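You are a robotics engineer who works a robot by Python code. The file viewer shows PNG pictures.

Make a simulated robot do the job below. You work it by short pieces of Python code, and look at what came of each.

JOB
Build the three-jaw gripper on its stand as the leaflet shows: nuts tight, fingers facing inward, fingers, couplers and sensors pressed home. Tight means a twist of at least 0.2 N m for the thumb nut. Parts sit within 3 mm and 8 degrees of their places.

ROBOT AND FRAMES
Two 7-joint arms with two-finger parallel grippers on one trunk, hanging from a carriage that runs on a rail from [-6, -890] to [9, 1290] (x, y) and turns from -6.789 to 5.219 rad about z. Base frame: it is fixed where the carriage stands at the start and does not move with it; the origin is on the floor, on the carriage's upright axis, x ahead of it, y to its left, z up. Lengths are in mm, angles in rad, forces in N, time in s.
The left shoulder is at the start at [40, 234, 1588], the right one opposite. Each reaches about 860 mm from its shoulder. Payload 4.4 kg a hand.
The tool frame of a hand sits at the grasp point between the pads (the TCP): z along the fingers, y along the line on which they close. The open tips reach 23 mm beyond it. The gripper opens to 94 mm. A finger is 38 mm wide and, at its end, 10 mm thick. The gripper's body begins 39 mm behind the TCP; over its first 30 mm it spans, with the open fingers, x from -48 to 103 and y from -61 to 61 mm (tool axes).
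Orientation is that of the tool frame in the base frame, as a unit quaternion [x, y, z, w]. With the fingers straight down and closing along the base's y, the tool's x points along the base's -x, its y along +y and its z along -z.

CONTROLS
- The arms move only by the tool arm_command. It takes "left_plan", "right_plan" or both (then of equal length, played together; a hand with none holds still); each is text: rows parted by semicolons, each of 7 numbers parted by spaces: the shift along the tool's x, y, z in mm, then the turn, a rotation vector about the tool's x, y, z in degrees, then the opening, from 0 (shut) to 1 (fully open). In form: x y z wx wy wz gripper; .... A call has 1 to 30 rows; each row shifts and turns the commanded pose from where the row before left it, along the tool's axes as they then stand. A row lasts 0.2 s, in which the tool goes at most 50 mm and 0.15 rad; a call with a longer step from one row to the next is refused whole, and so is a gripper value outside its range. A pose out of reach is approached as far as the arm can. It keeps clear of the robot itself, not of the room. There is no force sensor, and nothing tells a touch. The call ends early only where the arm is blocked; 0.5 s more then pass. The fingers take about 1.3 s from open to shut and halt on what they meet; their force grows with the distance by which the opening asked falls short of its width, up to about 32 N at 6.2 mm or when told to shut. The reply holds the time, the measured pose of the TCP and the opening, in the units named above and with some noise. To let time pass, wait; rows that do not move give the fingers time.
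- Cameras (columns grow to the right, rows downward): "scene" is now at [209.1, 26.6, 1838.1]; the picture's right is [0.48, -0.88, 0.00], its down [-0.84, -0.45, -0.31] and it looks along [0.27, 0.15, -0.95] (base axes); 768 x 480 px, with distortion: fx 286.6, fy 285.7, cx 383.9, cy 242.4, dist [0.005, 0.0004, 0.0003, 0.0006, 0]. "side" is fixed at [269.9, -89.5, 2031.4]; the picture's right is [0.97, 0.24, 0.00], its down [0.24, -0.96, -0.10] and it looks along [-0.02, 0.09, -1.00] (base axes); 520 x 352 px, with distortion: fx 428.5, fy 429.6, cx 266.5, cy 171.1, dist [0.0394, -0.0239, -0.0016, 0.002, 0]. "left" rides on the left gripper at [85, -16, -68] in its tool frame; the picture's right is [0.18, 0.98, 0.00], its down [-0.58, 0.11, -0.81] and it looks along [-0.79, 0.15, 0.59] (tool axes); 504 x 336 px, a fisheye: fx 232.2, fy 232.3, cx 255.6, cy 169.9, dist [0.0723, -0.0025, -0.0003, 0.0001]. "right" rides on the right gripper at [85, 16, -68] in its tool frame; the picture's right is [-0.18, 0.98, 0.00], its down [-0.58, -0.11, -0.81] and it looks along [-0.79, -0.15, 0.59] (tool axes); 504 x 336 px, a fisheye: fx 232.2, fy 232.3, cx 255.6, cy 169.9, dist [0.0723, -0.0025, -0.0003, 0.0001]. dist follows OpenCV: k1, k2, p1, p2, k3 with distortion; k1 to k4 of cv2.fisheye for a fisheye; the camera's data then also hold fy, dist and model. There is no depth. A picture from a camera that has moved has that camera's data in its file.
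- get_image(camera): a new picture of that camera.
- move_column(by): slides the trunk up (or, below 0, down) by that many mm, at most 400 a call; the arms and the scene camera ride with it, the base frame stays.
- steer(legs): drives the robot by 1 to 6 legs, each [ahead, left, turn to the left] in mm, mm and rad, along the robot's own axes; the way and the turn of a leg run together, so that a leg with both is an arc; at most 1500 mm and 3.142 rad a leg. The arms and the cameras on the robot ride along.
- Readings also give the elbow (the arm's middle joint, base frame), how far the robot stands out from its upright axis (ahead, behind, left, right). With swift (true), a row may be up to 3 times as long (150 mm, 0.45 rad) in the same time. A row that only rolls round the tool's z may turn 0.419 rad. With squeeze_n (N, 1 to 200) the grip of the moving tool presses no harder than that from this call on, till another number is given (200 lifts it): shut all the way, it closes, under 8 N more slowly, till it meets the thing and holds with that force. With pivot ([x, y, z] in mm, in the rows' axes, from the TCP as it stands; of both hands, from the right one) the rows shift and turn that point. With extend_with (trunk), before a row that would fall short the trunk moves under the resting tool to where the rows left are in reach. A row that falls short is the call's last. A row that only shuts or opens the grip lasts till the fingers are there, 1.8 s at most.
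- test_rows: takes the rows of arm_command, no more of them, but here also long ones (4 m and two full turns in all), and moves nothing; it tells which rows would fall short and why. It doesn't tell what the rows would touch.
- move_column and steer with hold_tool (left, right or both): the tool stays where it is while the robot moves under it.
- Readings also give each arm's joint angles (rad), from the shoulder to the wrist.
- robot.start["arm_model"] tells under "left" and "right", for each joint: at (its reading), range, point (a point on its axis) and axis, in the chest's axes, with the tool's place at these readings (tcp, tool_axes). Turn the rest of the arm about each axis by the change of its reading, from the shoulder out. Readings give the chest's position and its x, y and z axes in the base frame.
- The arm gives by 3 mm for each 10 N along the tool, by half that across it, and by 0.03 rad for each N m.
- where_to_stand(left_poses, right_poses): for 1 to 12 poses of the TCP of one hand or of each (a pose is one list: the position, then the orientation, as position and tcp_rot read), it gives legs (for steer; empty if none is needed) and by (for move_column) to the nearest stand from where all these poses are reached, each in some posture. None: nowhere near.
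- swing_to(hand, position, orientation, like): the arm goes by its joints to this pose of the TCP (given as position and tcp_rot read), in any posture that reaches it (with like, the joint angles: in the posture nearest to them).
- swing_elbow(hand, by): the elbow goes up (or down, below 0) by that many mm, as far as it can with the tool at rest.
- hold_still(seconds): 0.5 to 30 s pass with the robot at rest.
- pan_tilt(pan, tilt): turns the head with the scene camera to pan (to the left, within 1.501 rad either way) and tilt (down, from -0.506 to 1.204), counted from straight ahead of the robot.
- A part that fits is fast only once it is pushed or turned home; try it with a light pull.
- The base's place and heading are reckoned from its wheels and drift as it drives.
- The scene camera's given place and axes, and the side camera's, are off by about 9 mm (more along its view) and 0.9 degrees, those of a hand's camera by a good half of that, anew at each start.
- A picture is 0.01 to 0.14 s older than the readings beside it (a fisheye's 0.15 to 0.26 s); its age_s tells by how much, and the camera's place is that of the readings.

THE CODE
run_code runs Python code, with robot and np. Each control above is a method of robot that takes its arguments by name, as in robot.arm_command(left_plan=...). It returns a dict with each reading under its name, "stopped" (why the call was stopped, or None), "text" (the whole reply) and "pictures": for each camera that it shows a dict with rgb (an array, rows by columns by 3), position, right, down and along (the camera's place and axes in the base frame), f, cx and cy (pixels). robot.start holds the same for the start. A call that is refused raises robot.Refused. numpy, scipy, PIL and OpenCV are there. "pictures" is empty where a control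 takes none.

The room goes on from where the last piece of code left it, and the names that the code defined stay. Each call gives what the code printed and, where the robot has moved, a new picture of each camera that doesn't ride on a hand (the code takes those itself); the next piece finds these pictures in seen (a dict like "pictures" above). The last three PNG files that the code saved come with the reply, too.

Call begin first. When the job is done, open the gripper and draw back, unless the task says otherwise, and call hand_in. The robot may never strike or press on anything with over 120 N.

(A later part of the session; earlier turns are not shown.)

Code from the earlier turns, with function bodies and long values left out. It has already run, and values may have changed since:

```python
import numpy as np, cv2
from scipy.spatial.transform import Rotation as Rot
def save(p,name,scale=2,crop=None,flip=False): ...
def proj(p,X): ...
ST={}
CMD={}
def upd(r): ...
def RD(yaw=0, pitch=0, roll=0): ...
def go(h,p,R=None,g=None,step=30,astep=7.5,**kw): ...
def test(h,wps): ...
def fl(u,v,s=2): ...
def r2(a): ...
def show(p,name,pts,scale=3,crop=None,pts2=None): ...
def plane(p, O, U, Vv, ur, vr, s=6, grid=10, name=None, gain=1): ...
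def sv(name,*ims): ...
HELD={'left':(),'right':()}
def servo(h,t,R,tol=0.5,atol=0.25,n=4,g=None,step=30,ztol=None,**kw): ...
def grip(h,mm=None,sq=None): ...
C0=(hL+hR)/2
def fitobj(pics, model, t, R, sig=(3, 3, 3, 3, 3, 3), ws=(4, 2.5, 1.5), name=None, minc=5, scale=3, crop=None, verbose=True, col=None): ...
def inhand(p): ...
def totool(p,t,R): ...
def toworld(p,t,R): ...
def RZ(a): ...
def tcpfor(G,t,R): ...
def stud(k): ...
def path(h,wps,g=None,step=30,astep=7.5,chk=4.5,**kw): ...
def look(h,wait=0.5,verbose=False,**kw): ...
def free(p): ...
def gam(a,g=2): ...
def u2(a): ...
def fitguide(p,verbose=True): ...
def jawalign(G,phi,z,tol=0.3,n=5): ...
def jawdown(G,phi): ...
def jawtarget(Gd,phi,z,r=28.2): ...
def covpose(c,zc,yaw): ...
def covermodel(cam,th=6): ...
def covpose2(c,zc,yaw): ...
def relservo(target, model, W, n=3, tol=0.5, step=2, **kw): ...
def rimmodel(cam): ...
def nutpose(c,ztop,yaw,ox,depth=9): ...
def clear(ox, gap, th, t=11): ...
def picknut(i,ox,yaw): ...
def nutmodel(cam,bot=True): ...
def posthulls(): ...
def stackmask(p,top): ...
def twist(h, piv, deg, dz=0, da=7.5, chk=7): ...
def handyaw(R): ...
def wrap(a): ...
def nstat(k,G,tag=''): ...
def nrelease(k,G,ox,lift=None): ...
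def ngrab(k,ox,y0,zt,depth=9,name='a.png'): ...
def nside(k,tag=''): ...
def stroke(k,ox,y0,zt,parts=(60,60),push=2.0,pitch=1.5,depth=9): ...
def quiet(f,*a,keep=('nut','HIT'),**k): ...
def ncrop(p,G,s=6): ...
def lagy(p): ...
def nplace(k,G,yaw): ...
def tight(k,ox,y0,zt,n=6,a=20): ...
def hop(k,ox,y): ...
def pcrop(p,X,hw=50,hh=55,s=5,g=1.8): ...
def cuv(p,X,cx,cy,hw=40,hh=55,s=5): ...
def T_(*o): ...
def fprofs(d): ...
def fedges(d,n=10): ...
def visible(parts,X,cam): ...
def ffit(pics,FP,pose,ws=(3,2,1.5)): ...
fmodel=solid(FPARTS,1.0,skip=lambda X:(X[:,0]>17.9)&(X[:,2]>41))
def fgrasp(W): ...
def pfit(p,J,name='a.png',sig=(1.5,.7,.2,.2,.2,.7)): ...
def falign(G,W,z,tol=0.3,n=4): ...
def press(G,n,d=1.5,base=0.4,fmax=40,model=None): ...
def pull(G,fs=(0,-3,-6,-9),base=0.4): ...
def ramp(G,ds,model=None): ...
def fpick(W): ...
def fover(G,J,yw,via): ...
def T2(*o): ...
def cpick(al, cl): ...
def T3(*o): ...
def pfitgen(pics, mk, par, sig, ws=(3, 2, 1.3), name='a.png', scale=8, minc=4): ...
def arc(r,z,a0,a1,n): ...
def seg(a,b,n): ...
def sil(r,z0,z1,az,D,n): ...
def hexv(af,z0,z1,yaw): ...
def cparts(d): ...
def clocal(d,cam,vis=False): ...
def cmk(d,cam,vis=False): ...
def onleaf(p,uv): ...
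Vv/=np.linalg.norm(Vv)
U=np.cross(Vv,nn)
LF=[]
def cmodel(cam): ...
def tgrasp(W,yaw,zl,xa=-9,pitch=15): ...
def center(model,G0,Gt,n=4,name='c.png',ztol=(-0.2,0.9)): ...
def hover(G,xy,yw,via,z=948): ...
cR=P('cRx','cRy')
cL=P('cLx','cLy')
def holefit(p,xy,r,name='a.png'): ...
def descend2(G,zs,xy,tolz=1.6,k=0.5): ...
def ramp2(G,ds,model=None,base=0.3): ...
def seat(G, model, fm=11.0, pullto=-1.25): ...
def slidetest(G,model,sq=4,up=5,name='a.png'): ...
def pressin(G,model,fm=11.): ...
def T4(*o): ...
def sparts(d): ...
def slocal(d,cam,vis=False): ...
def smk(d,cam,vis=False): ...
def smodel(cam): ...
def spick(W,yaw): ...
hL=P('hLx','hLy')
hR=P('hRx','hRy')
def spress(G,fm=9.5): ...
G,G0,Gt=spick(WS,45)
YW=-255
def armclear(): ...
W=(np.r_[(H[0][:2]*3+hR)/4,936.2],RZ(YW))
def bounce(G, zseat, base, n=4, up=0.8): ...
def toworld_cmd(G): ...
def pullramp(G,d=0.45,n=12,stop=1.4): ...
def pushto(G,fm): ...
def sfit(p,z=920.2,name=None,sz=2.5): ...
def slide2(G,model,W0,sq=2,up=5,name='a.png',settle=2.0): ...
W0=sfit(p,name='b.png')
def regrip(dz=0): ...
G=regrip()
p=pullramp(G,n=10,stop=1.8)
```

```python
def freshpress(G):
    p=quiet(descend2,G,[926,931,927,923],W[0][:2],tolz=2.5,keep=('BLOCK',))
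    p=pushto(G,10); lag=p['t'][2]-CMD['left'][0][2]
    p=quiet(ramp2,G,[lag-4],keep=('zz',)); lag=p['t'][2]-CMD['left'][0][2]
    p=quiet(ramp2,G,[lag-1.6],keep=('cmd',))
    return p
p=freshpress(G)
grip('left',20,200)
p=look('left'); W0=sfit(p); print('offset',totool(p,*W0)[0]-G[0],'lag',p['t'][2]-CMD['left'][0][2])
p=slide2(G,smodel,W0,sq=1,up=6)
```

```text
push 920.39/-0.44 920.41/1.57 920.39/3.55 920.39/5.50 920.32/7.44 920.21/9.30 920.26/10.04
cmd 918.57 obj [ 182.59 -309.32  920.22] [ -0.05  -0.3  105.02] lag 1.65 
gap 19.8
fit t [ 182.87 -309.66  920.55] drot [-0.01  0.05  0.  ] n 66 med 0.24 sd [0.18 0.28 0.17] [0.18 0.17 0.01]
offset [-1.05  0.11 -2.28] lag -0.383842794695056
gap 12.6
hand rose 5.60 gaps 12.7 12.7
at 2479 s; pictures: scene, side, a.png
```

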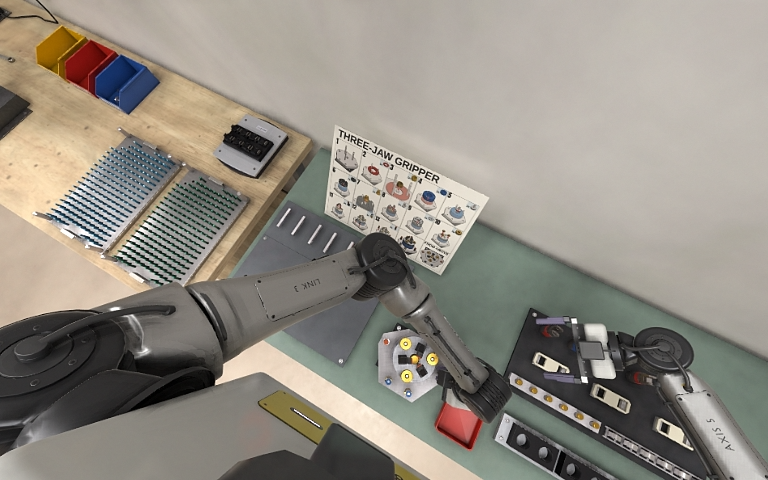

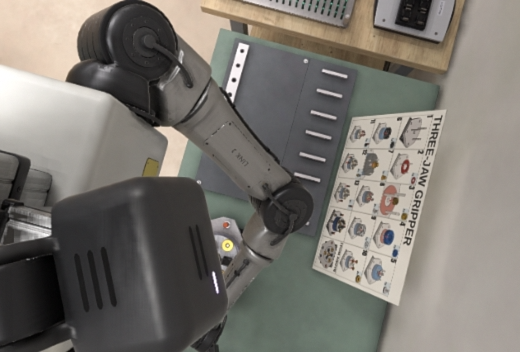

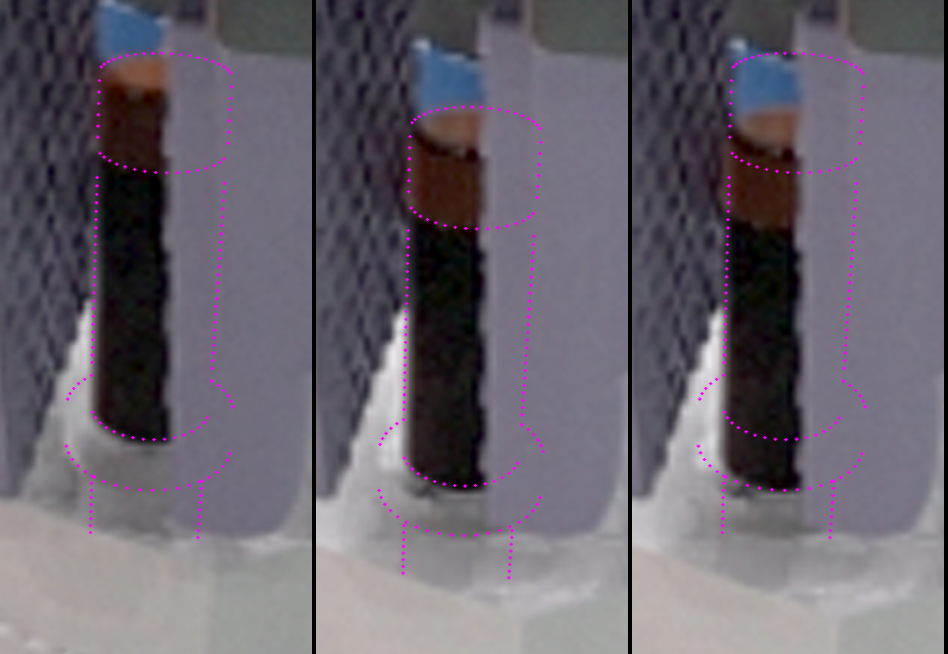

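```python
grip('left',20,200)
G=regrip()
p=look('left'); print('lag at grip',p['t'][2]-CMD['left'][0][2])
p=pullramp(G,n=12,stop=1.6)
p=freshpress(G)
grip('left',20,200)
p=look('left'); W0=sfit(p); print('offset',totool(p,*W0)[0]-G[0],'lag',p['t'][2]-CMD['left'][0][2])
p=slide2(G,smodel,W0,sq=1,up=5)
```

```text
gap 19.5
fit t [ 182.49 -309.49  920.45] drot [-0.03 -0.02  0.  ] n 73 med 0.18 sd [0.17 0.26 0.2 ] [0.19 0.18 0.01]
offset [-0.16 -0.38  0.18]
gap 12.5
gap 11.8
lag at grip -0.6488068322224763
z/lag 920.38/-1.07 923.13/1.23
push 920.86/-0.28 920.64/1.49 920.68/3.52 920.73/5.57 920.62/7.44 920.46/9.27 921.10/10.64
cmd 919.47 obj [ 182.96 -310.09  921.11] [ -0.08  -0.13 105.09] lag 1.64 
gap 19.8
fit t [ 182.67 -309.61  920.5 ] drot [0.02 0.06 0.  ] n 59 med 0.11 sd [0.17 0.27 0.17] [0.18 0.18 0.01]
offset [ 0.63  0.84 -1.89] lag -0.6427090037651624
gap 12.4
hand rose 6.01 gaps 12.6 12.6
at 2519 s; pictures: scene, side, a.png
```

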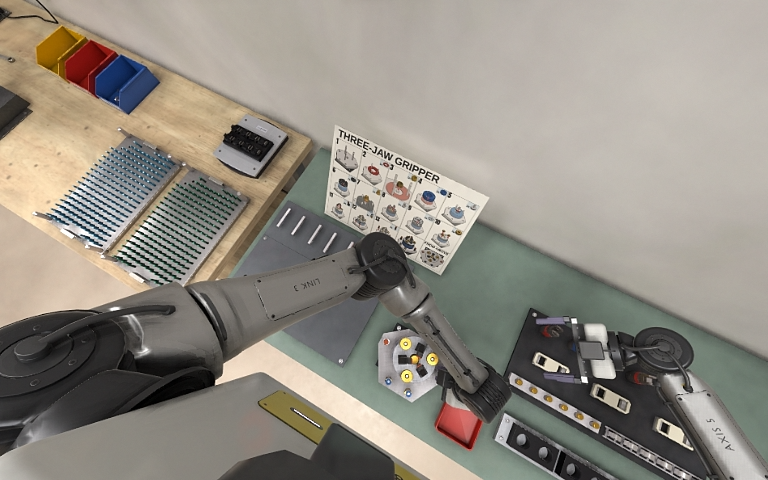

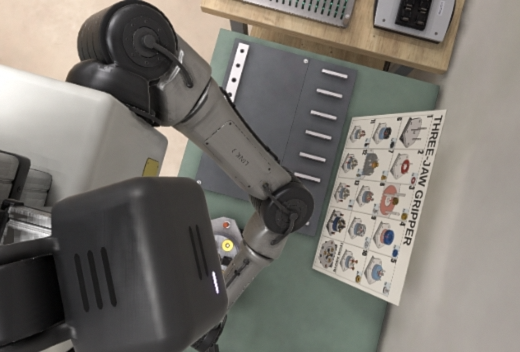

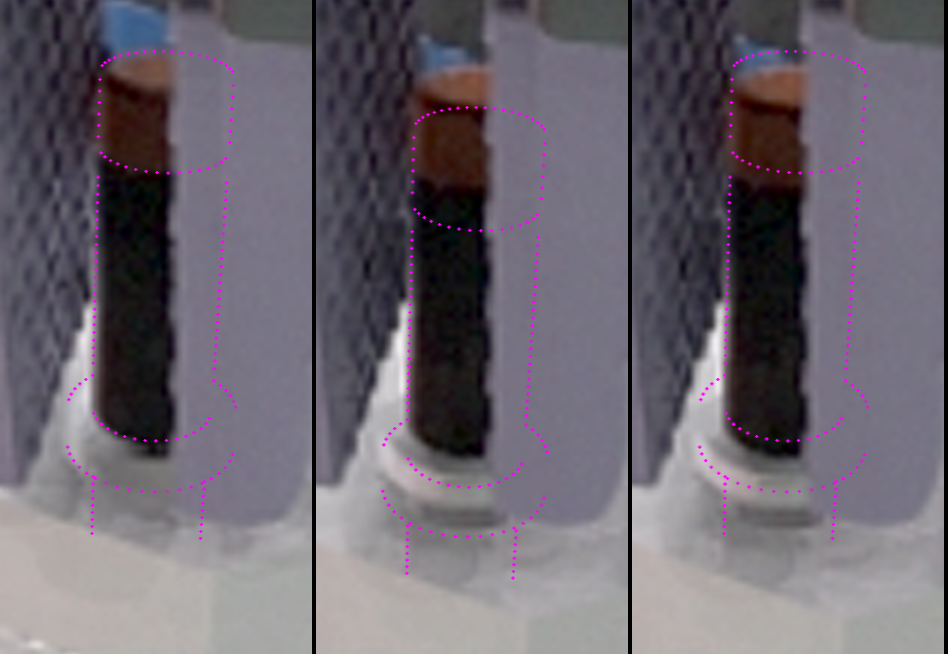

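```python
def capfit(p,xy,name=None):
    return fitobj(free(p),smodel,np.r_[xy,920.3],RZ(YW),sig=(.7,.7,.3,2.5,2.5,.01),ws=(3.5,2,1.3),minc=4,name=name,scale=5,verbose=False)
def nudge(xy,off=3.5,sq=1):
    grip('left',27,200)
    p=look('left'); Ga=totool(p,np.r_[xy,920.3],RZ(YW)); e=Ga[0]-[0.8,off,58]
    go('left',CMD['left'][0]+CMD['left'][1].apply(e),step=2,chk=7)
    res=[];ims=[]
    for st in ('open','touch','open'):
        if st=='touch': grip('left',0,sq); upd(robot.hold_still(seconds=1.5))
        elif res: grip('left',27,200)
        p=look('left'); Wf=capfit(p,xy); top=Wf[0]+Wf[1].apply([0,0,54]); lat=CMD['left'][1].apply([0,1,0])
        res.append(top@lat); print(st,'gap',p['gap'],'cap lateral %.2f'%(res[-1]-res[0]),'hand lateral %.2f'%((np.r_[xy,0]-p['t'])[:2]@lat[:2]))
        X,T=smodel(RZ(-YW).apply(p['position']-np.r_[xy,920.3])); u=proj(p,np.r_[xy,920.3]+RZ(YW).apply(X))
        c=(int(u[:,0].min())-12,int(u[:,1].min())-10,int(u[:,0].max())+12,int(u[:,1].max())+6); q=dict(p); q['rgb']=gam(p['rgb'],1.6); ims.append(show(q,None,u[:0],6,c,u))
    return ims
sv('a.png',*nudge(np.array([182.7,-309.55])))
```

```text
gap 27.8
open gap 27.8 cap lateral 0.00 hand lateral 3.03
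gap 12.7
touch gap 12.7 cap lateral -1.16 hand lateral 0.93
gap 26.7
open gap 26.7 cap lateral -0.25 hand lateral 2.80
at 2529 s; pictures: scene, side, a.png
```

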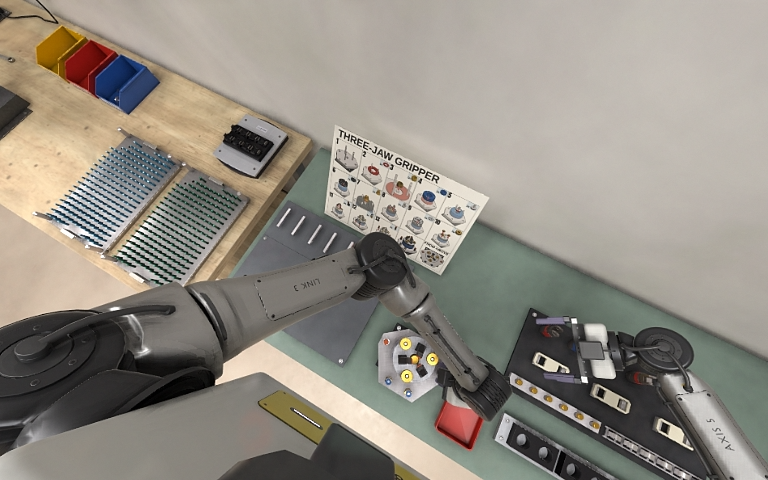

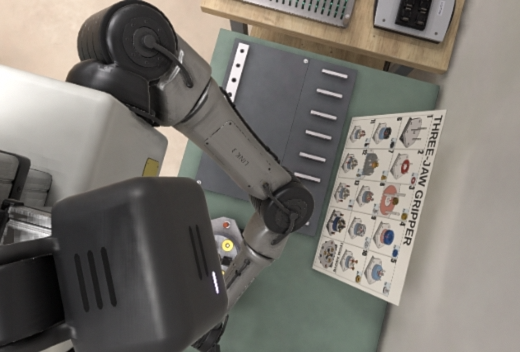

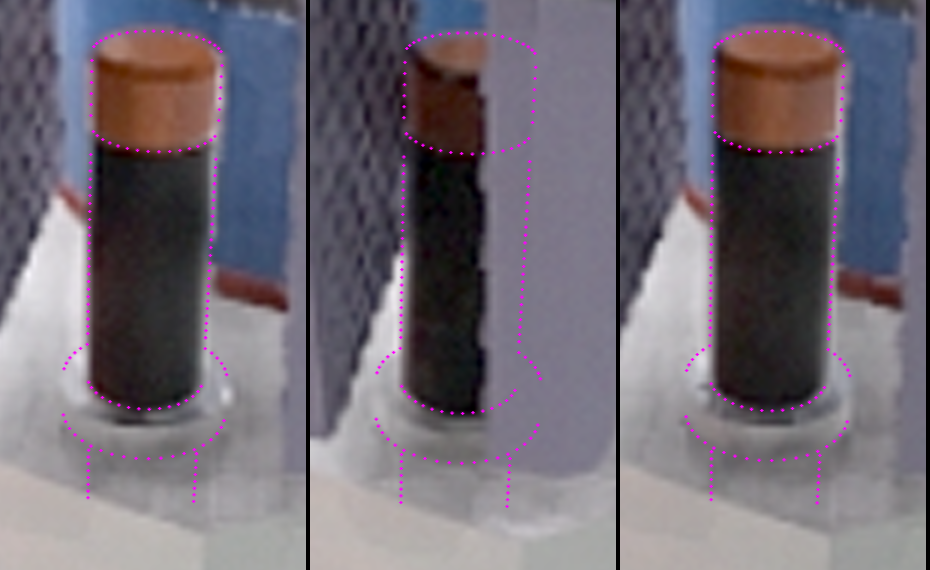

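```python
def play(xy,ov=1.0,model=smodel,z=920.3,zt=54,dia=12.5,Gt=(0.8,58),yw=None,name='a.png'):
    yw=YW if yw is None else yw; ims=[]; out=[]
    for s in (1,-1):
        if ST['left_finger_gap']<31: quiet(grip,'left',34,200,keep=('zz',))
        p=look('left'); Ga=totool(p,np.r_[xy,z],RZ(yw)); e=Ga[0]-[Gt[0],s*6.5,Gt[1]]
        go('left',CMD['left'][0]+CMD['left'][1].apply(e),step=2,chk=7)
        p0=look('left'); f=lambda p:fitobj(free(p),model,np.r_[xy,z],RZ(yw),sig=(.5,.5,.3,2.,2.,.01),ws=(3,2,1.3),minc=4,verbose=False)
        W0=f(p0); c0=W0[0]+W0[1].apply([0,0,zt]); y0=totool(p0,c0,W0[1])[0][1]
        quiet(grip,'left',dia+2*abs(y0)-2*ov,200,keep=('zz',))
        p1=look('left'); W1=f(p1); c1=W1[0]+W1[1].apply([0,0,zt]); lat=p0['Rw'].apply([0,1,0])
        print('side',s,'gap',p1['gap'],'cap moved %.2f'%(-s*(c1-c0)@lat),'hand moved %.2f'%(s*(p1['t']-p0['t'])@lat),'cap in hand %.2f'%(-s*(totool(p1,c1,W1[1])[0][1]-y0)))
        for p in (p0,p1):
            X,T=model(RZ(-yw).apply(p['position']-np.r_[xy,z])); u=proj(p,np.r_[xy,z]+RZ(yw).apply(X))
            c=(int(u[:,0].min())-10,int(u[:,1].min())-8,int(u[:,0].max())+10,int(u[:,1].max())+4); q=dict(p); q['rgb']=gam(p['rgb'],1.6); ims.append(show(q,None,u[:0],7,c,u))
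    quiet(grip,'left',34,200,keep=('zz',)); sv(name,*ims)
print('dropped, not pressed'); play(np.array([182.7,-309.55]))
```

```text
dropped, not pressed
side 1 gap 25.3 cap moved -0.20 hand moved 0.63 cap in hand 0.41
side -1 gap 22.3 cap moved 0.33 hand moved 0.47 cap in hand 0.81
at 2541 s; pictures: scene, side, a.png
```

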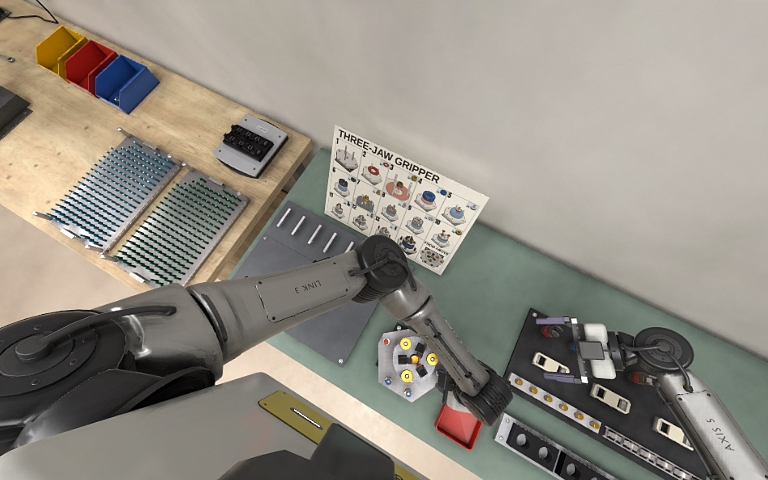

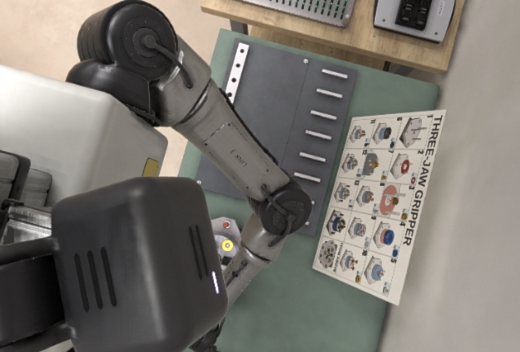

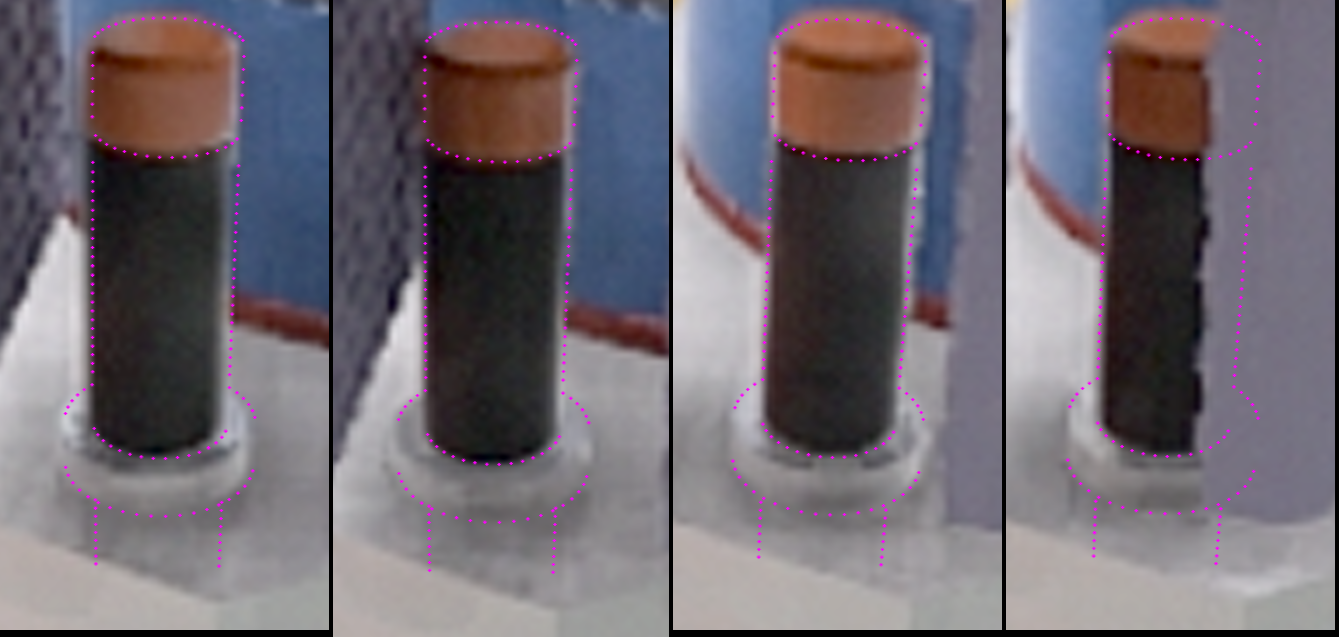

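```python
xyR=np.array([182.7,-309.55])
p=look('left'); Ga=totool(p,np.r_[xyR,920.3],RZ(YW))
go('left',CMD['left'][0]+CMD['left'][1].apply(Ga[0]-[0.8,0,55.4]),step=2,chk=7)
grip('left',22,200)
G=regrip()
p=pullramp(G,n=12,stop=1.6)
go('left',CMD['left'][0]+[0,0,924.5-toworld(p,*G)[0][2]],step=2,chk=0)
lat=CMD['left'][1].apply([0,1,0]); c0=CMD['left'][0].copy(); p=look('left'); t0=toworld(p,*G)[0]; print(t0)
for d in (0.6,1.2,1.8,0,-0.6,-1.2,-1.8,0):
    go('left',c0+lat*d,step=2,chk=0); p=look('left'); tw=toworld(p,*G)
    print('aim %.1f'%d,'stem tip lateral %.2f'%((tw[0]-t0)@lat),'at plate %.2f'%((tw[0]+tw[1].apply([0,0,12])-t0)@lat),'z %.1f'%tw[0][2])
```

```text
gap 22.3
fit t [ 182.84 -309.78  920.72] drot [-0.03  0.1   0.  ] n 89 med 0.29 sd [0.17 0.26 0.16] [0.18 0.16 0.01]
offset [ 0.37 -0.35  0.15]
gap 12.5
gap 11.9
z/lag 920.19/0.07 920.17/-0.40 920.19/-0.82 920.18/-1.27 920.21/-1.70 920.17/-2.19 920.44/-2.38 922.07/-1.21
[ 182.89 -309.47  925.1 ]
aim 0.6 stem tip lateral 0.73 at plate 0.71 z 924.9
aim 1.2 stem tip lateral 0.72 at plate 0.70 z 925.0
aim 1.8 stem tip lateral 0.72 at plate 0.72 z 924.9
aim 0.0 stem tip lateral 0.72 at plate 0.69 z 924.9
aim -0.6 stem tip lateral 0.68 at plate 0.66 z 925.9
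aim -1.2 stem tip lateral -0.17 at plate -0.23 z 925.8
aim -1.8 stem tip lateral -0.07 at plate -0.14 z 925.9
aim 0.0 stem tip lateral 0.49 at plate 0.48 z 925.7
at 2564 s; pictures: scene, side
```

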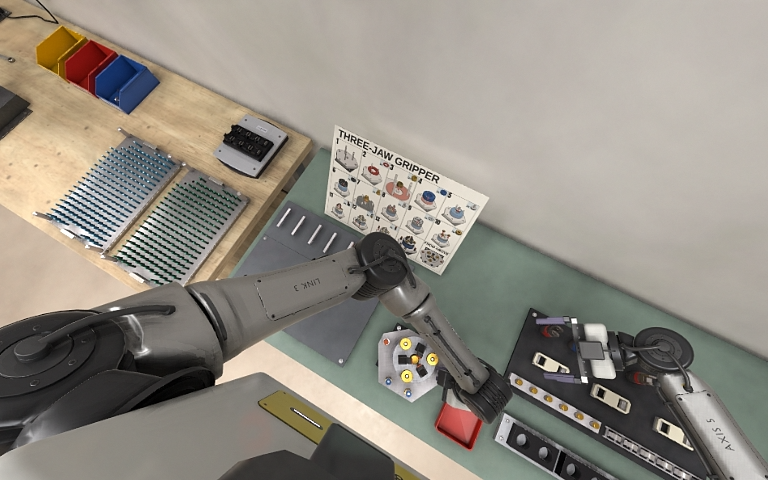

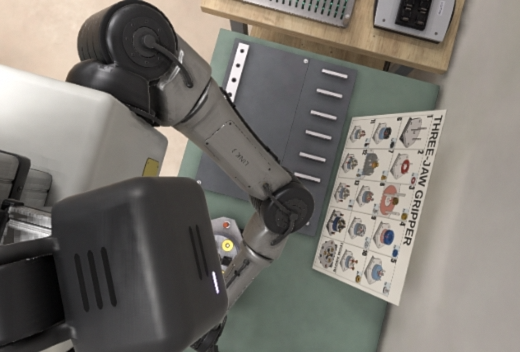

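```python
p=freshpress(G)
grip('left',34,200); HELD['left']=()
play(xyR)
```

```text
push 920.49/-0.11 920.46/1.84 920.35/3.74 920.14/5.53 920.18/7.55 920.08/9.40 920.04/10.06
cmd 918.36 obj [ 182.95 -309.63  920.15] [  0.12  -0.17 104.94] lag 1.79 
gap 34.3
side 1 gap 20.6 cap moved 0.56 hand moved 0.82 cap in hand 1.39
side -1 gap 22.8 cap moved 0.53 hand moved 0.67 cap in hand 1.22
at 2596 s; pictures: scene, side, a.png
```

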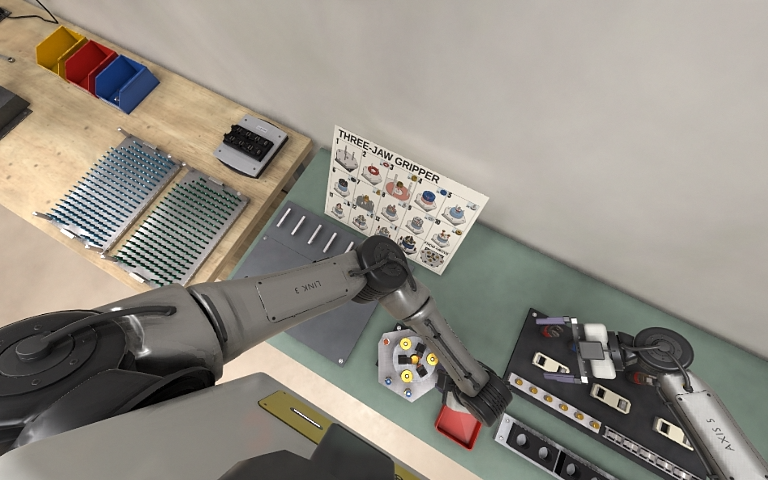

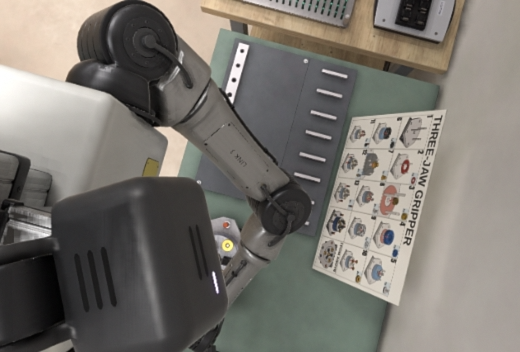

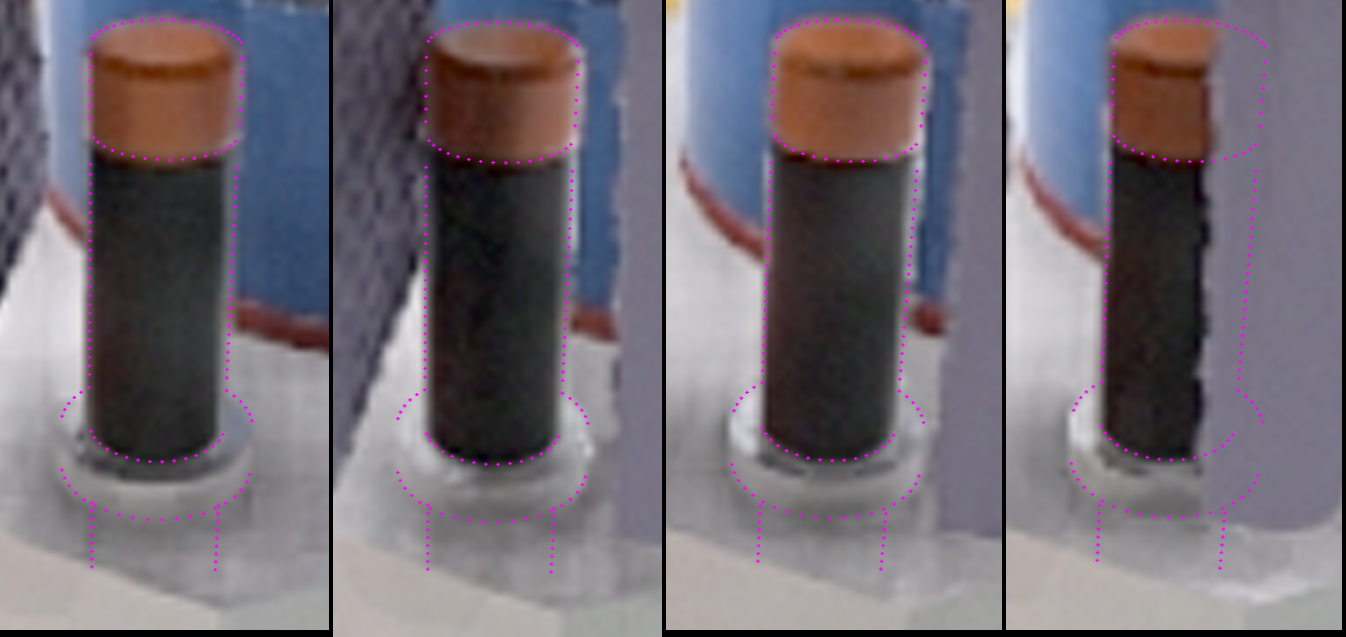

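```python
def shift(xy,model=smodel,z=920.3,dia=12.5,Gt=(0.8,58),yw=None,ov=1.3,rounds=(1,-1,1)):
    yw=YW if yw is None else yw; res=[]
    f=lambda p:fitobj(free(p),model,np.r_[xy,z],RZ(yw),sig=(.7,.7,.2,.02,.02,.01),ws=(2.5,1.5,1.2),minc=4,verbose=False)
    def at(y):
        p=look('left'); Ga=totool(p,np.r_[xy,z],RZ(yw)); go('left',CMD['left'][0]+CMD['left'][1].apply(Ga[0]-[Gt[0],y,Gt[1]]),step=2,chk=7); return look('left')
    lat=CMD['left'][1].apply([0,1,0])
    for s in rounds:
        p0=at(s*5.5); y0=totool(p0,*f(p0))[0][1]
        quiet(grip,'left',dia+2*abs(y0)-2*ov,200,keep=('zz',)); p1=look('left'); hm=s*(p1['t']-p0['t'])@lat
        quiet(grip,'left',36,200,keep=('zz',))
        p=at(3); v=[(f(q)[0]-np.r_[xy,z])@lat for q in (p,look('left'))]
        res.append(np.mean(v)); print('pushed from side',s,'hand gave %.2f'%hm,'part then at',np.round(v,2))
    return res
grip('left',36,200)
r=shift(xyR)
```

```text
gap 35.6
pushed from side 1 hand gave 1.01 part then at [0.29 0.16]
pushed from side -1 hand gave 1.04 part then at [ 0.05 -0.05]
pushed from side 1 hand gave 0.58 part then at [0.68 0.25]
at 2621 s; pictures: scene, side
```

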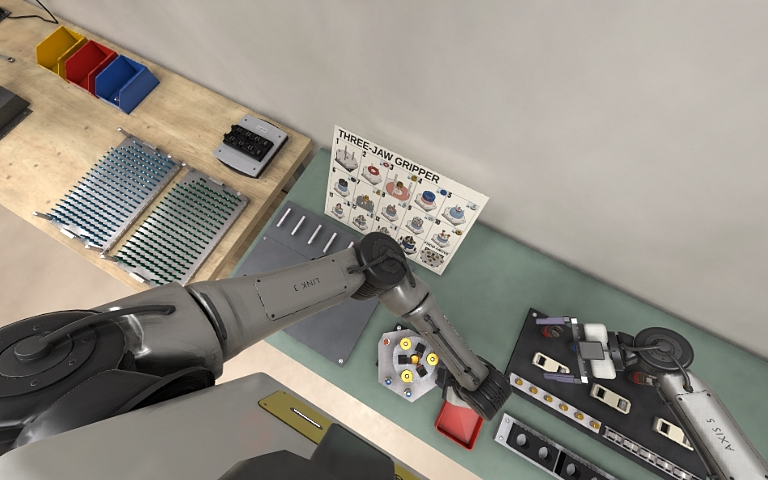

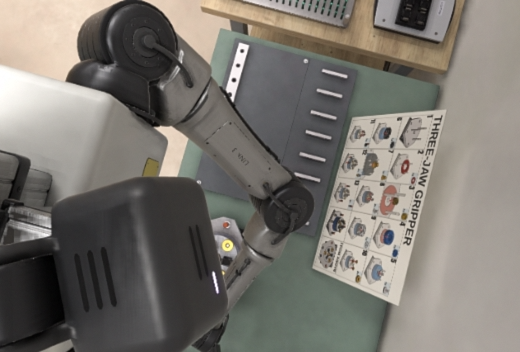

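```python
go('left',CMD['left'][0]+[1.5,-6,34],step=6,chk=7)
p=look('left'); SR_=sfit(p); save(p,'c.png',flip=True)
wp=[(CMD['left'][0]+[12,-22,8],CMD['left'][1]),(np.r_[262,-325,1025.],RD(-225,15)),(np.r_[305,-260,1025.],RD(-190,15)),(np.r_[295,-140,1030.],RD(-140,15)),(np.r_[200,-110,1030.],RD(-95,15))]
Gs=(np.array([0.8,0,58.]),Gt[1]); TL=tcpfor(Gs,np.r_[hL,920.3],RZ(-90.44))
r=test('left',wp+[(TL[0]+[0,6,36],TL[1]),TL]); print(r); assert 'every row' in str(r)
path('left',wp,step=20,chk=7)
p=servo('left',TL[0]+[0,6,36],TL[1],n=2,step=10)
p=servo('left',*TL,n=2,step=6)
r=shift(np.array([184.0,-153.5]),yw=-90.44)
go('left',CMD['left'][0]+[0,6,34],step=6,chk=7)
p=look('left'); SL=fitobj(free(p),smodel,np.r_[hL,920.2],RZ(-90),sig=(1,1,1,1,1,.01),ws=(2,1.3),minc=4)
```

```text
fit t [ 182.62 -309.64  920.21] drot [-0.03  0.04 -0.  ] n 147 med 0.20 sd [0.15 0.26 0.25] [0.18 0.15 0.01]
every row is in reach
 servo left err [1.36 3.19 0.1 ] rot [-0.27 -0.08  0.  ] sd [0.14 0.15 0.14]
 servo left err [ 0.09 -0.2   0.2 ] rot [0.2  0.17 0.05] sd [0.13 0.15 0.14]
 servo left err [-0.16 -0.4  -0.18] rot [0.22 0.16 0.14] sd [0.18 0.18 0.18]
pushed from side 1 hand gave 1.15 part then at [-0.59 -0.42]
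pushed from side -1 hand gave 0.77 part then at [-0.34 -0.38]
pushed from side 1 hand gave 1.25 part then at [-0.24 -0.26]
fit t [ 184.36 -153.59  920.17] drot [ 0.35 -0.51  0.  ] n 137 med 0.18 sd [0.16 0.34 0.38] [0.45 0.22 0.01]
at 2657 s; pictures: scene, side, c.png
```

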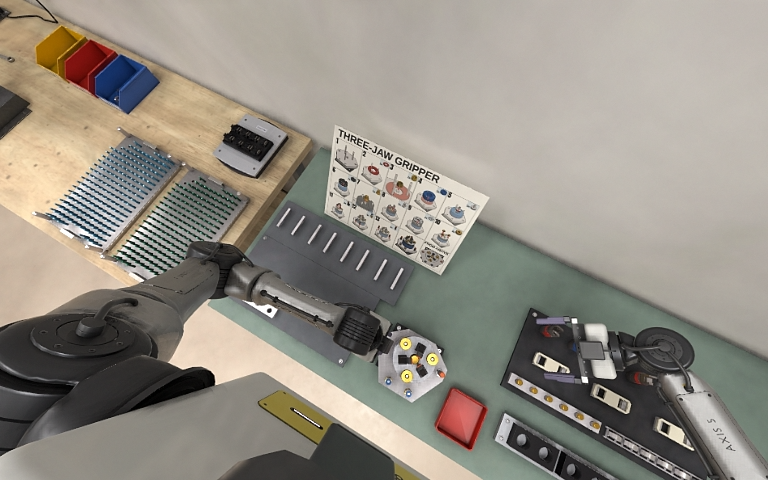

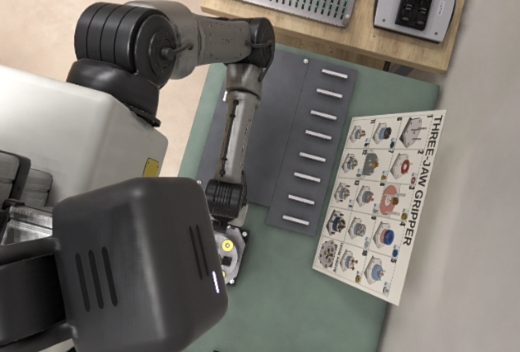

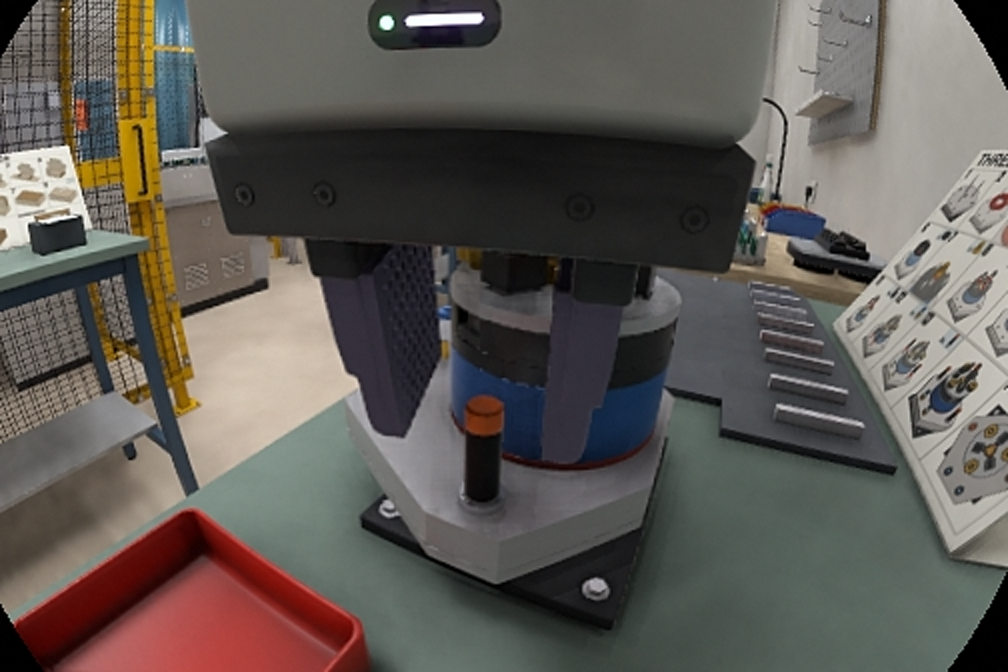

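```python
Rk=RD(-30.44,15); Gk=(np.array([-1.8,0,51.5]),Rk.inv()*RZ(-0.44))
TK=tcpfor(Gk,np.r_[cL,922.3],RZ(-0.44)); TK2=tcpfor(Gk,np.r_[cR,922.3],RZ(59.56))
oL=np.r_[(cL-C0)/np.linalg.norm(cL-C0),0]; oR=np.r_[(cR-C0)/np.linalg.norm(cR-C0),0]
wp=[(CMD['left'][0]+[0,30,12],CMD['left'][1]),(np.r_[100,-125,1025.],RD(-55,15)),(TK[0]+oL*22+[0,0,42],TK[1])]
r=test('left',wp+[TK,(TK[0]+oL*22+[0,0,42],TK[1]),(TK2[0]+oR*22+[0,0,42],TK2[1]),TK2]); print(r); assert 'every row' in str(r)
path('left',wp,step=20,chk=7)
p=servo('left',TK[0]+oL*6+[0,0,28],TK[1],n=2,step=8)
p=servo('left',*TK,n=2,step=6)
r=shift(np.array([104.6,-202.85]),model=cmodel,z=922.3,dia=14,Gt=(-1.8,51.5),yw=-0.44)
go('left',CMD['left'][0]+oL*6+[0,0,30],step=6,chk=7)
path('left',[(TK[0]+oL*22+[0,0,42],TK[1]),(TK2[0]+oR*22+[0,0,42],TK2[1])],step=15,chk=7)
p=servo('left',TK2[0]+oR*6+[0,0,28],TK2[1],n=2,step=8)
p=servo('left',*TK2,n=2,step=6)
r=shift(np.array([104.1,-258.9]),model=cmodel,z=922.3,dia=14,Gt=(-1.8,51.5),yw=59.56)
go('left',CMD['left'][0]+oR*6+[0,0,30],step=6,chk=7)
p=look('left'); save(p,'a.png',flip=True)
```

```text
every row is in reach
 servo left err [ 1.43 -1.24 -0.08] rot [0.03 0.24 0.15] sd [0.18 0.19 0.18]
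 servo left err [-1.58 -0.59 -0.07] rot [ 0.31 -0.14 -0.35] sd [0.16 0.17 0.19]
 servo left err [-2.02 -0.68 -1.25] rot [ 0.34 -0.15 -0.32] sd [0.21 0.2  0.2 ]
 servo left err [ 0.29  0.21 -0.29] rot [-0.39  0.02  0.18] sd [0.2  0.21 0.2 ]
pushed from side 1 hand gave -0.02 part then at [0.1  0.74]
pushed from side -1 hand gave 0.63 part then at [ 0.04 -0.03]
pushed from side 1 hand gave 1.01 part then at [-0.22 -0.21]
 servo left err [0.8  0.96 0.84] rot [-0.21  0.18 -0.06] sd [0.22 0.16 0.21]
 servo left err [-0.5   0.02  0.19] rot [ 0.08 -0.26  0.05] sd [0.25 0.17 0.21]
 servo left err [-0.67  0.99 -1.01] rot [ 0.07 -0.42  0.05] sd [0.34 0.21 0.3 ]
 servo left err [-0.74 -0.39  1.05] rot [-0.24  0.04  0.04] sd [0.32 0.18 0.28]
pushed from side 1 hand gave 1.36 part then at [0.02 0.03]
pushed from side -1 hand gave 1.31 part then at [-0.06 -0.01]
pushed from side 1 hand gave -0.07 part then at [-0.17 -0.28]
at 2722 s; pictures: scene, side, a.png
```

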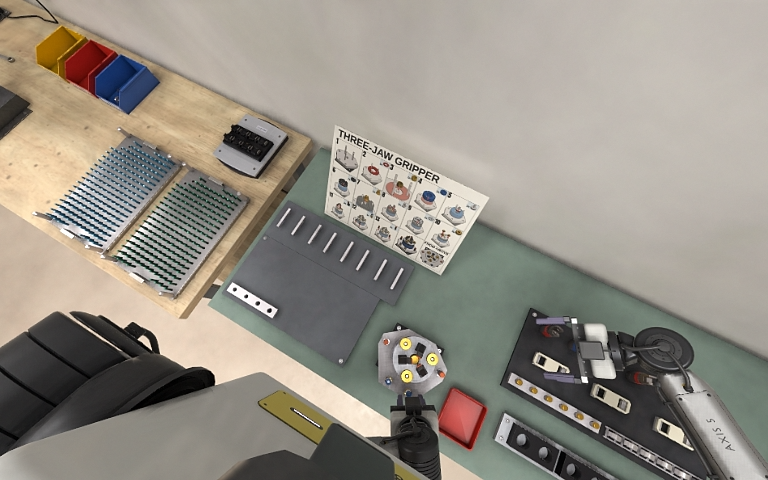

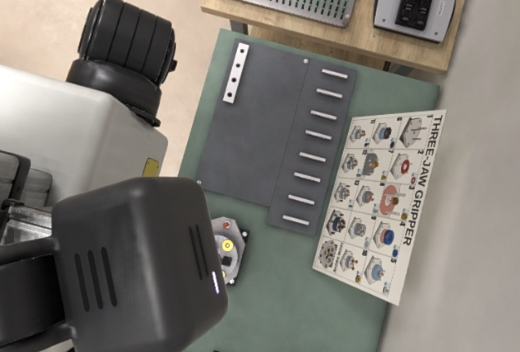

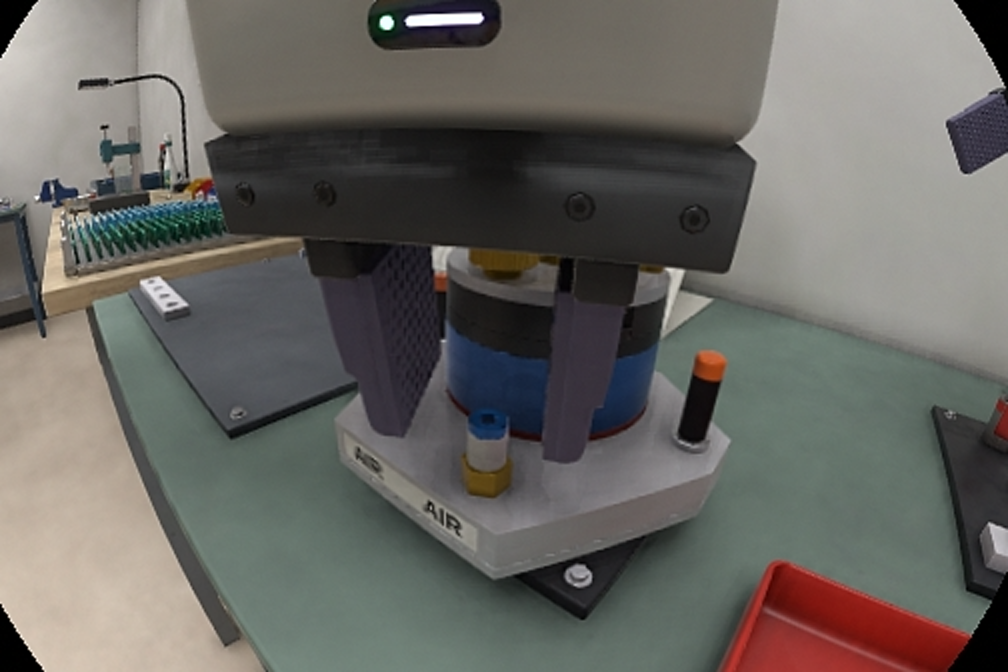

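```python
wp=[(TK2[0]+oR*25+[0,0,45],TK2[1]),(np.r_[60,-200,1020.],RD(0,15)),(np.r_[90,-100,1030.],RD(-30,10)),(np.r_[160,-110,1095.],RD(-60)),(np.r_[172,-205,1105.],RD(-60))]
r=test('left',wp); print(r); assert 'every row' in str(r)
path('left',wp[:1],step=12,chk=7); path('left',wp[1:],g=1,step=20,chk=7)
FV=[look('left')]
for y,c in ((-120,(195,-210,1105)),(-180,(210,-231,1105))):
    go('left',np.array(c,float),RD(y),chk=7); FV.append(look('left'))
go('left',np.r_[172,-205,1105.],RD(-60),chk=7); go('left',np.r_[165,-235,1105.],RD(10),chk=7); FV.append(look('left'))
for az in (0,120,240):
    a=az-0.45; Wf=fitobj([free(p) for p in FV],fmodel,np.r_[C0+28.5*u2(a)[:2],1004.3],RZ(a+180),sig=(1.5,1.5,1,1.5,1.5,2),ws=(2.5,1.5),minc=4,verbose=False)
    d=Wf[0][:2]-C0; print('finger',az,'r %.1f'%np.linalg.norm(d),'az %.1f'%np.degrees(np.arctan2(d[1],d[0])),'z %.1f'%Wf[0][2],'turn',np.degrees((Wf[1]*RZ(a+180).inv()).as_rotvec()))
for k in range(3):
    Wn=fitobj([free(p) for p in FV],nutmodel,np.r_[stud(k),1018.2],Rot.identity(),sig=(.7,.7,1.5,.01,.01,.01),ws=(2.5,1.5),verbose=False); print('nut',k,Wn[0]-np.r_[stud(k),0])
save(FV[0],'a.png',flip=True); save(FV[2],'b.png',flip=True); save(FV[3],'c.png',flip=True)
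```

```text
every row is in reach
finger 0 r 29.0 az -1.7 z 1004.1 turn [ 0.09 -0.21 -0.52]
finger 120 r 29.7 az 118.5 z 1004.1 turn [0.14 0.35 0.17]
finger 240 r 29.5 az -120.6 z 1004.1 turn [-0.23  0.11 -0.06]
nut 0 [  -0.03   -0.11 1017.67]
nut 1 [   0.3    -0.29 1017.44]
nut 2 [   0.19   -0.06 1017.7 ]
at 2739 s; pictures: scene, side, a.png, b.png, c.png
```

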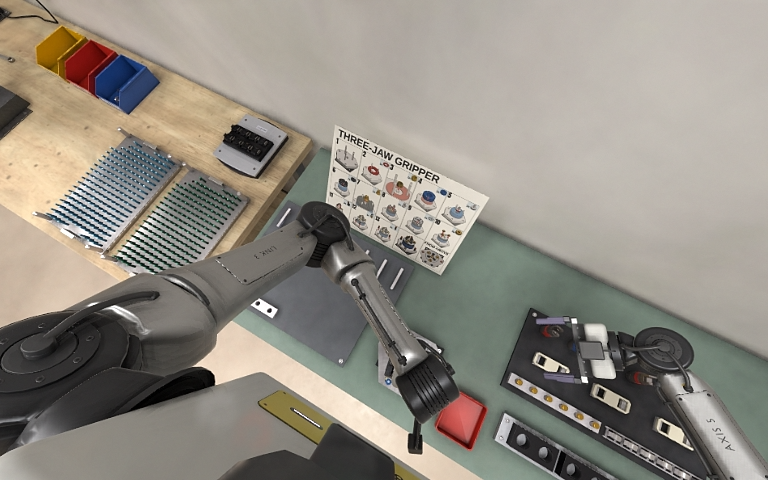

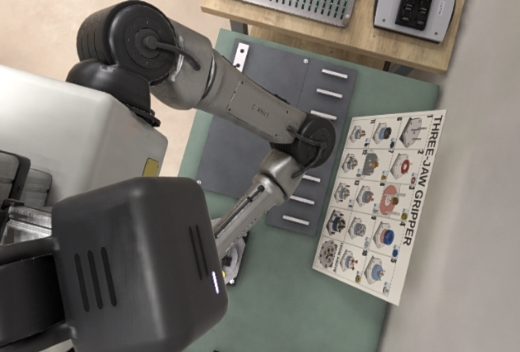

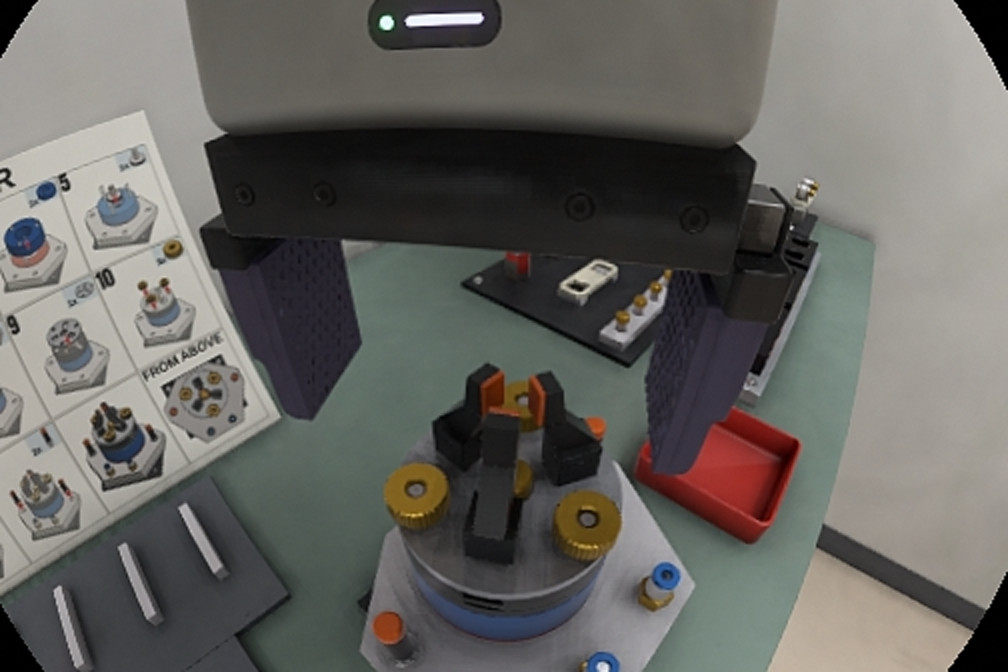

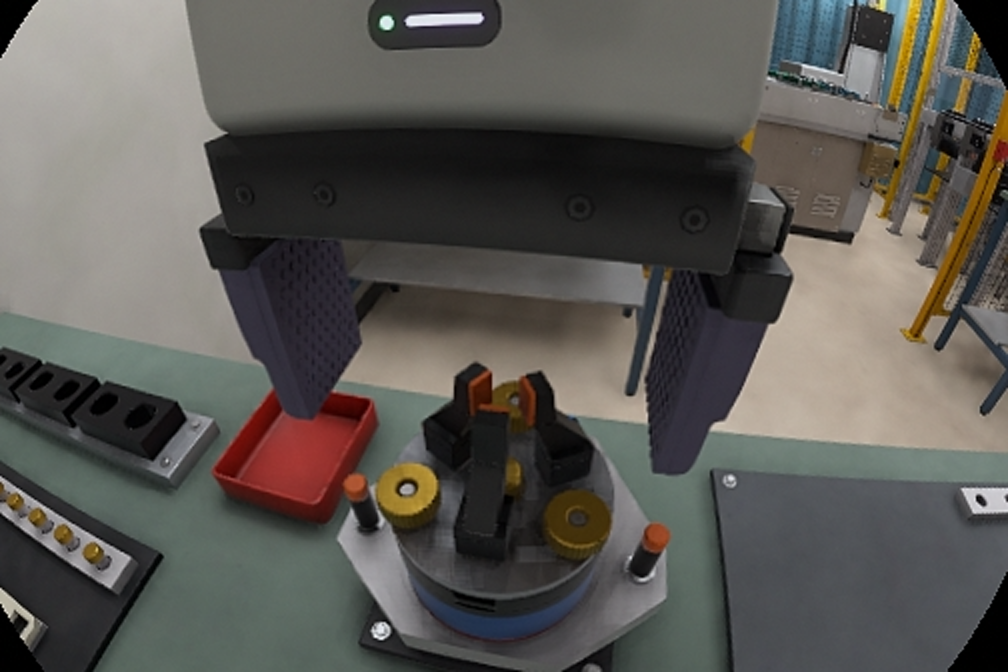

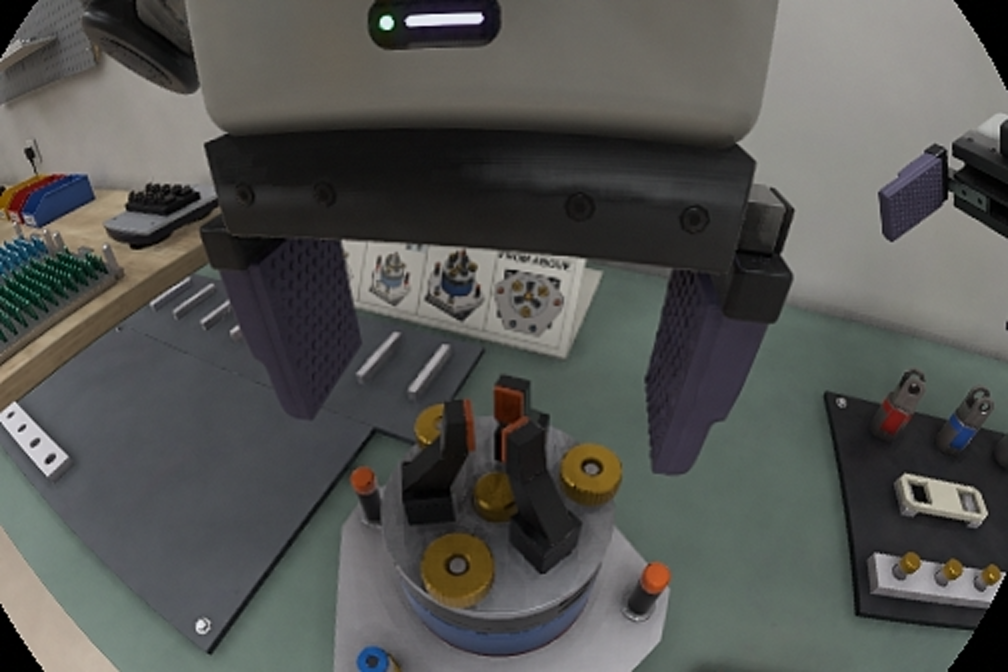

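```python
sc=np.linalg.norm(onleaf(LF[0],fl(434,548))-onleaf(LF[0],fl(411,618)))/56; cc=onleaf(LF[0],fl(321,538)); print('scale',sc,'sensor spacing',np.linalg.norm(onleaf(LF[0],fl(364,454))-onleaf(LF[0],fl(272,639)))/sc)
sc=np.linalg.norm(onleaf(LF[0],fl(364,454))-onleaf(LF[0],fl(272,639)))/156
ims=[np.array(plane(p,cc,U*sc,Vv*sc,(-58,58),(-58,58),s=9,grid=1000)).astype(np.float32) for p in LF]
ref=ims[0].mean(2); acc=[]
for im in ims:
    Wm=np.eye(2,3,dtype=np.float32)
    try: cv2.findTransformECC(cv2.GaussianBlur(ref,(0,0),3),cv2.GaussianBlur(im.mean(2),(0,0),3),Wm,cv2.MOTION_TRANSLATION)
    except Exception as e: print('ecc')
    acc.append(cv2.warpAffine(im,Wm,im.shape[1::-1],flags=cv2.INTER_CUBIC|cv2.WARP_INVERSE_MAP))
m=gam(np.clip(np.mean(acc,0),0,255).astype(np.uint8),1.6).copy(); h=m.shape[0]/2
for az in (90,210,330):
    for r0,col in ((28,(255,0,255)),):
        q=np.array([(r0-10,-10),(r0+10,-10),(r0+10,10),(r0-10,10)])@r2(az).T
        cv2.polylines(m,[np.round(np.c_[h+q[:,0]*9,h-q[:,1]*9]).astype(np.int32)],True,col,1)
for az in (30,150,270): cv2.circle(m,tuple(np.round([h+41*9*np.cos(np.radians(az)),h-41*9*np.sin(np.radians(az))]).astype(int).tolist()),int(13.5*9),(0,255,255),1)
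sv('a.png',m)
```

```text
scale 0.3832381266612779 sensor spacing 154.87838716216578
at 2739 s; pictures: a.png
```

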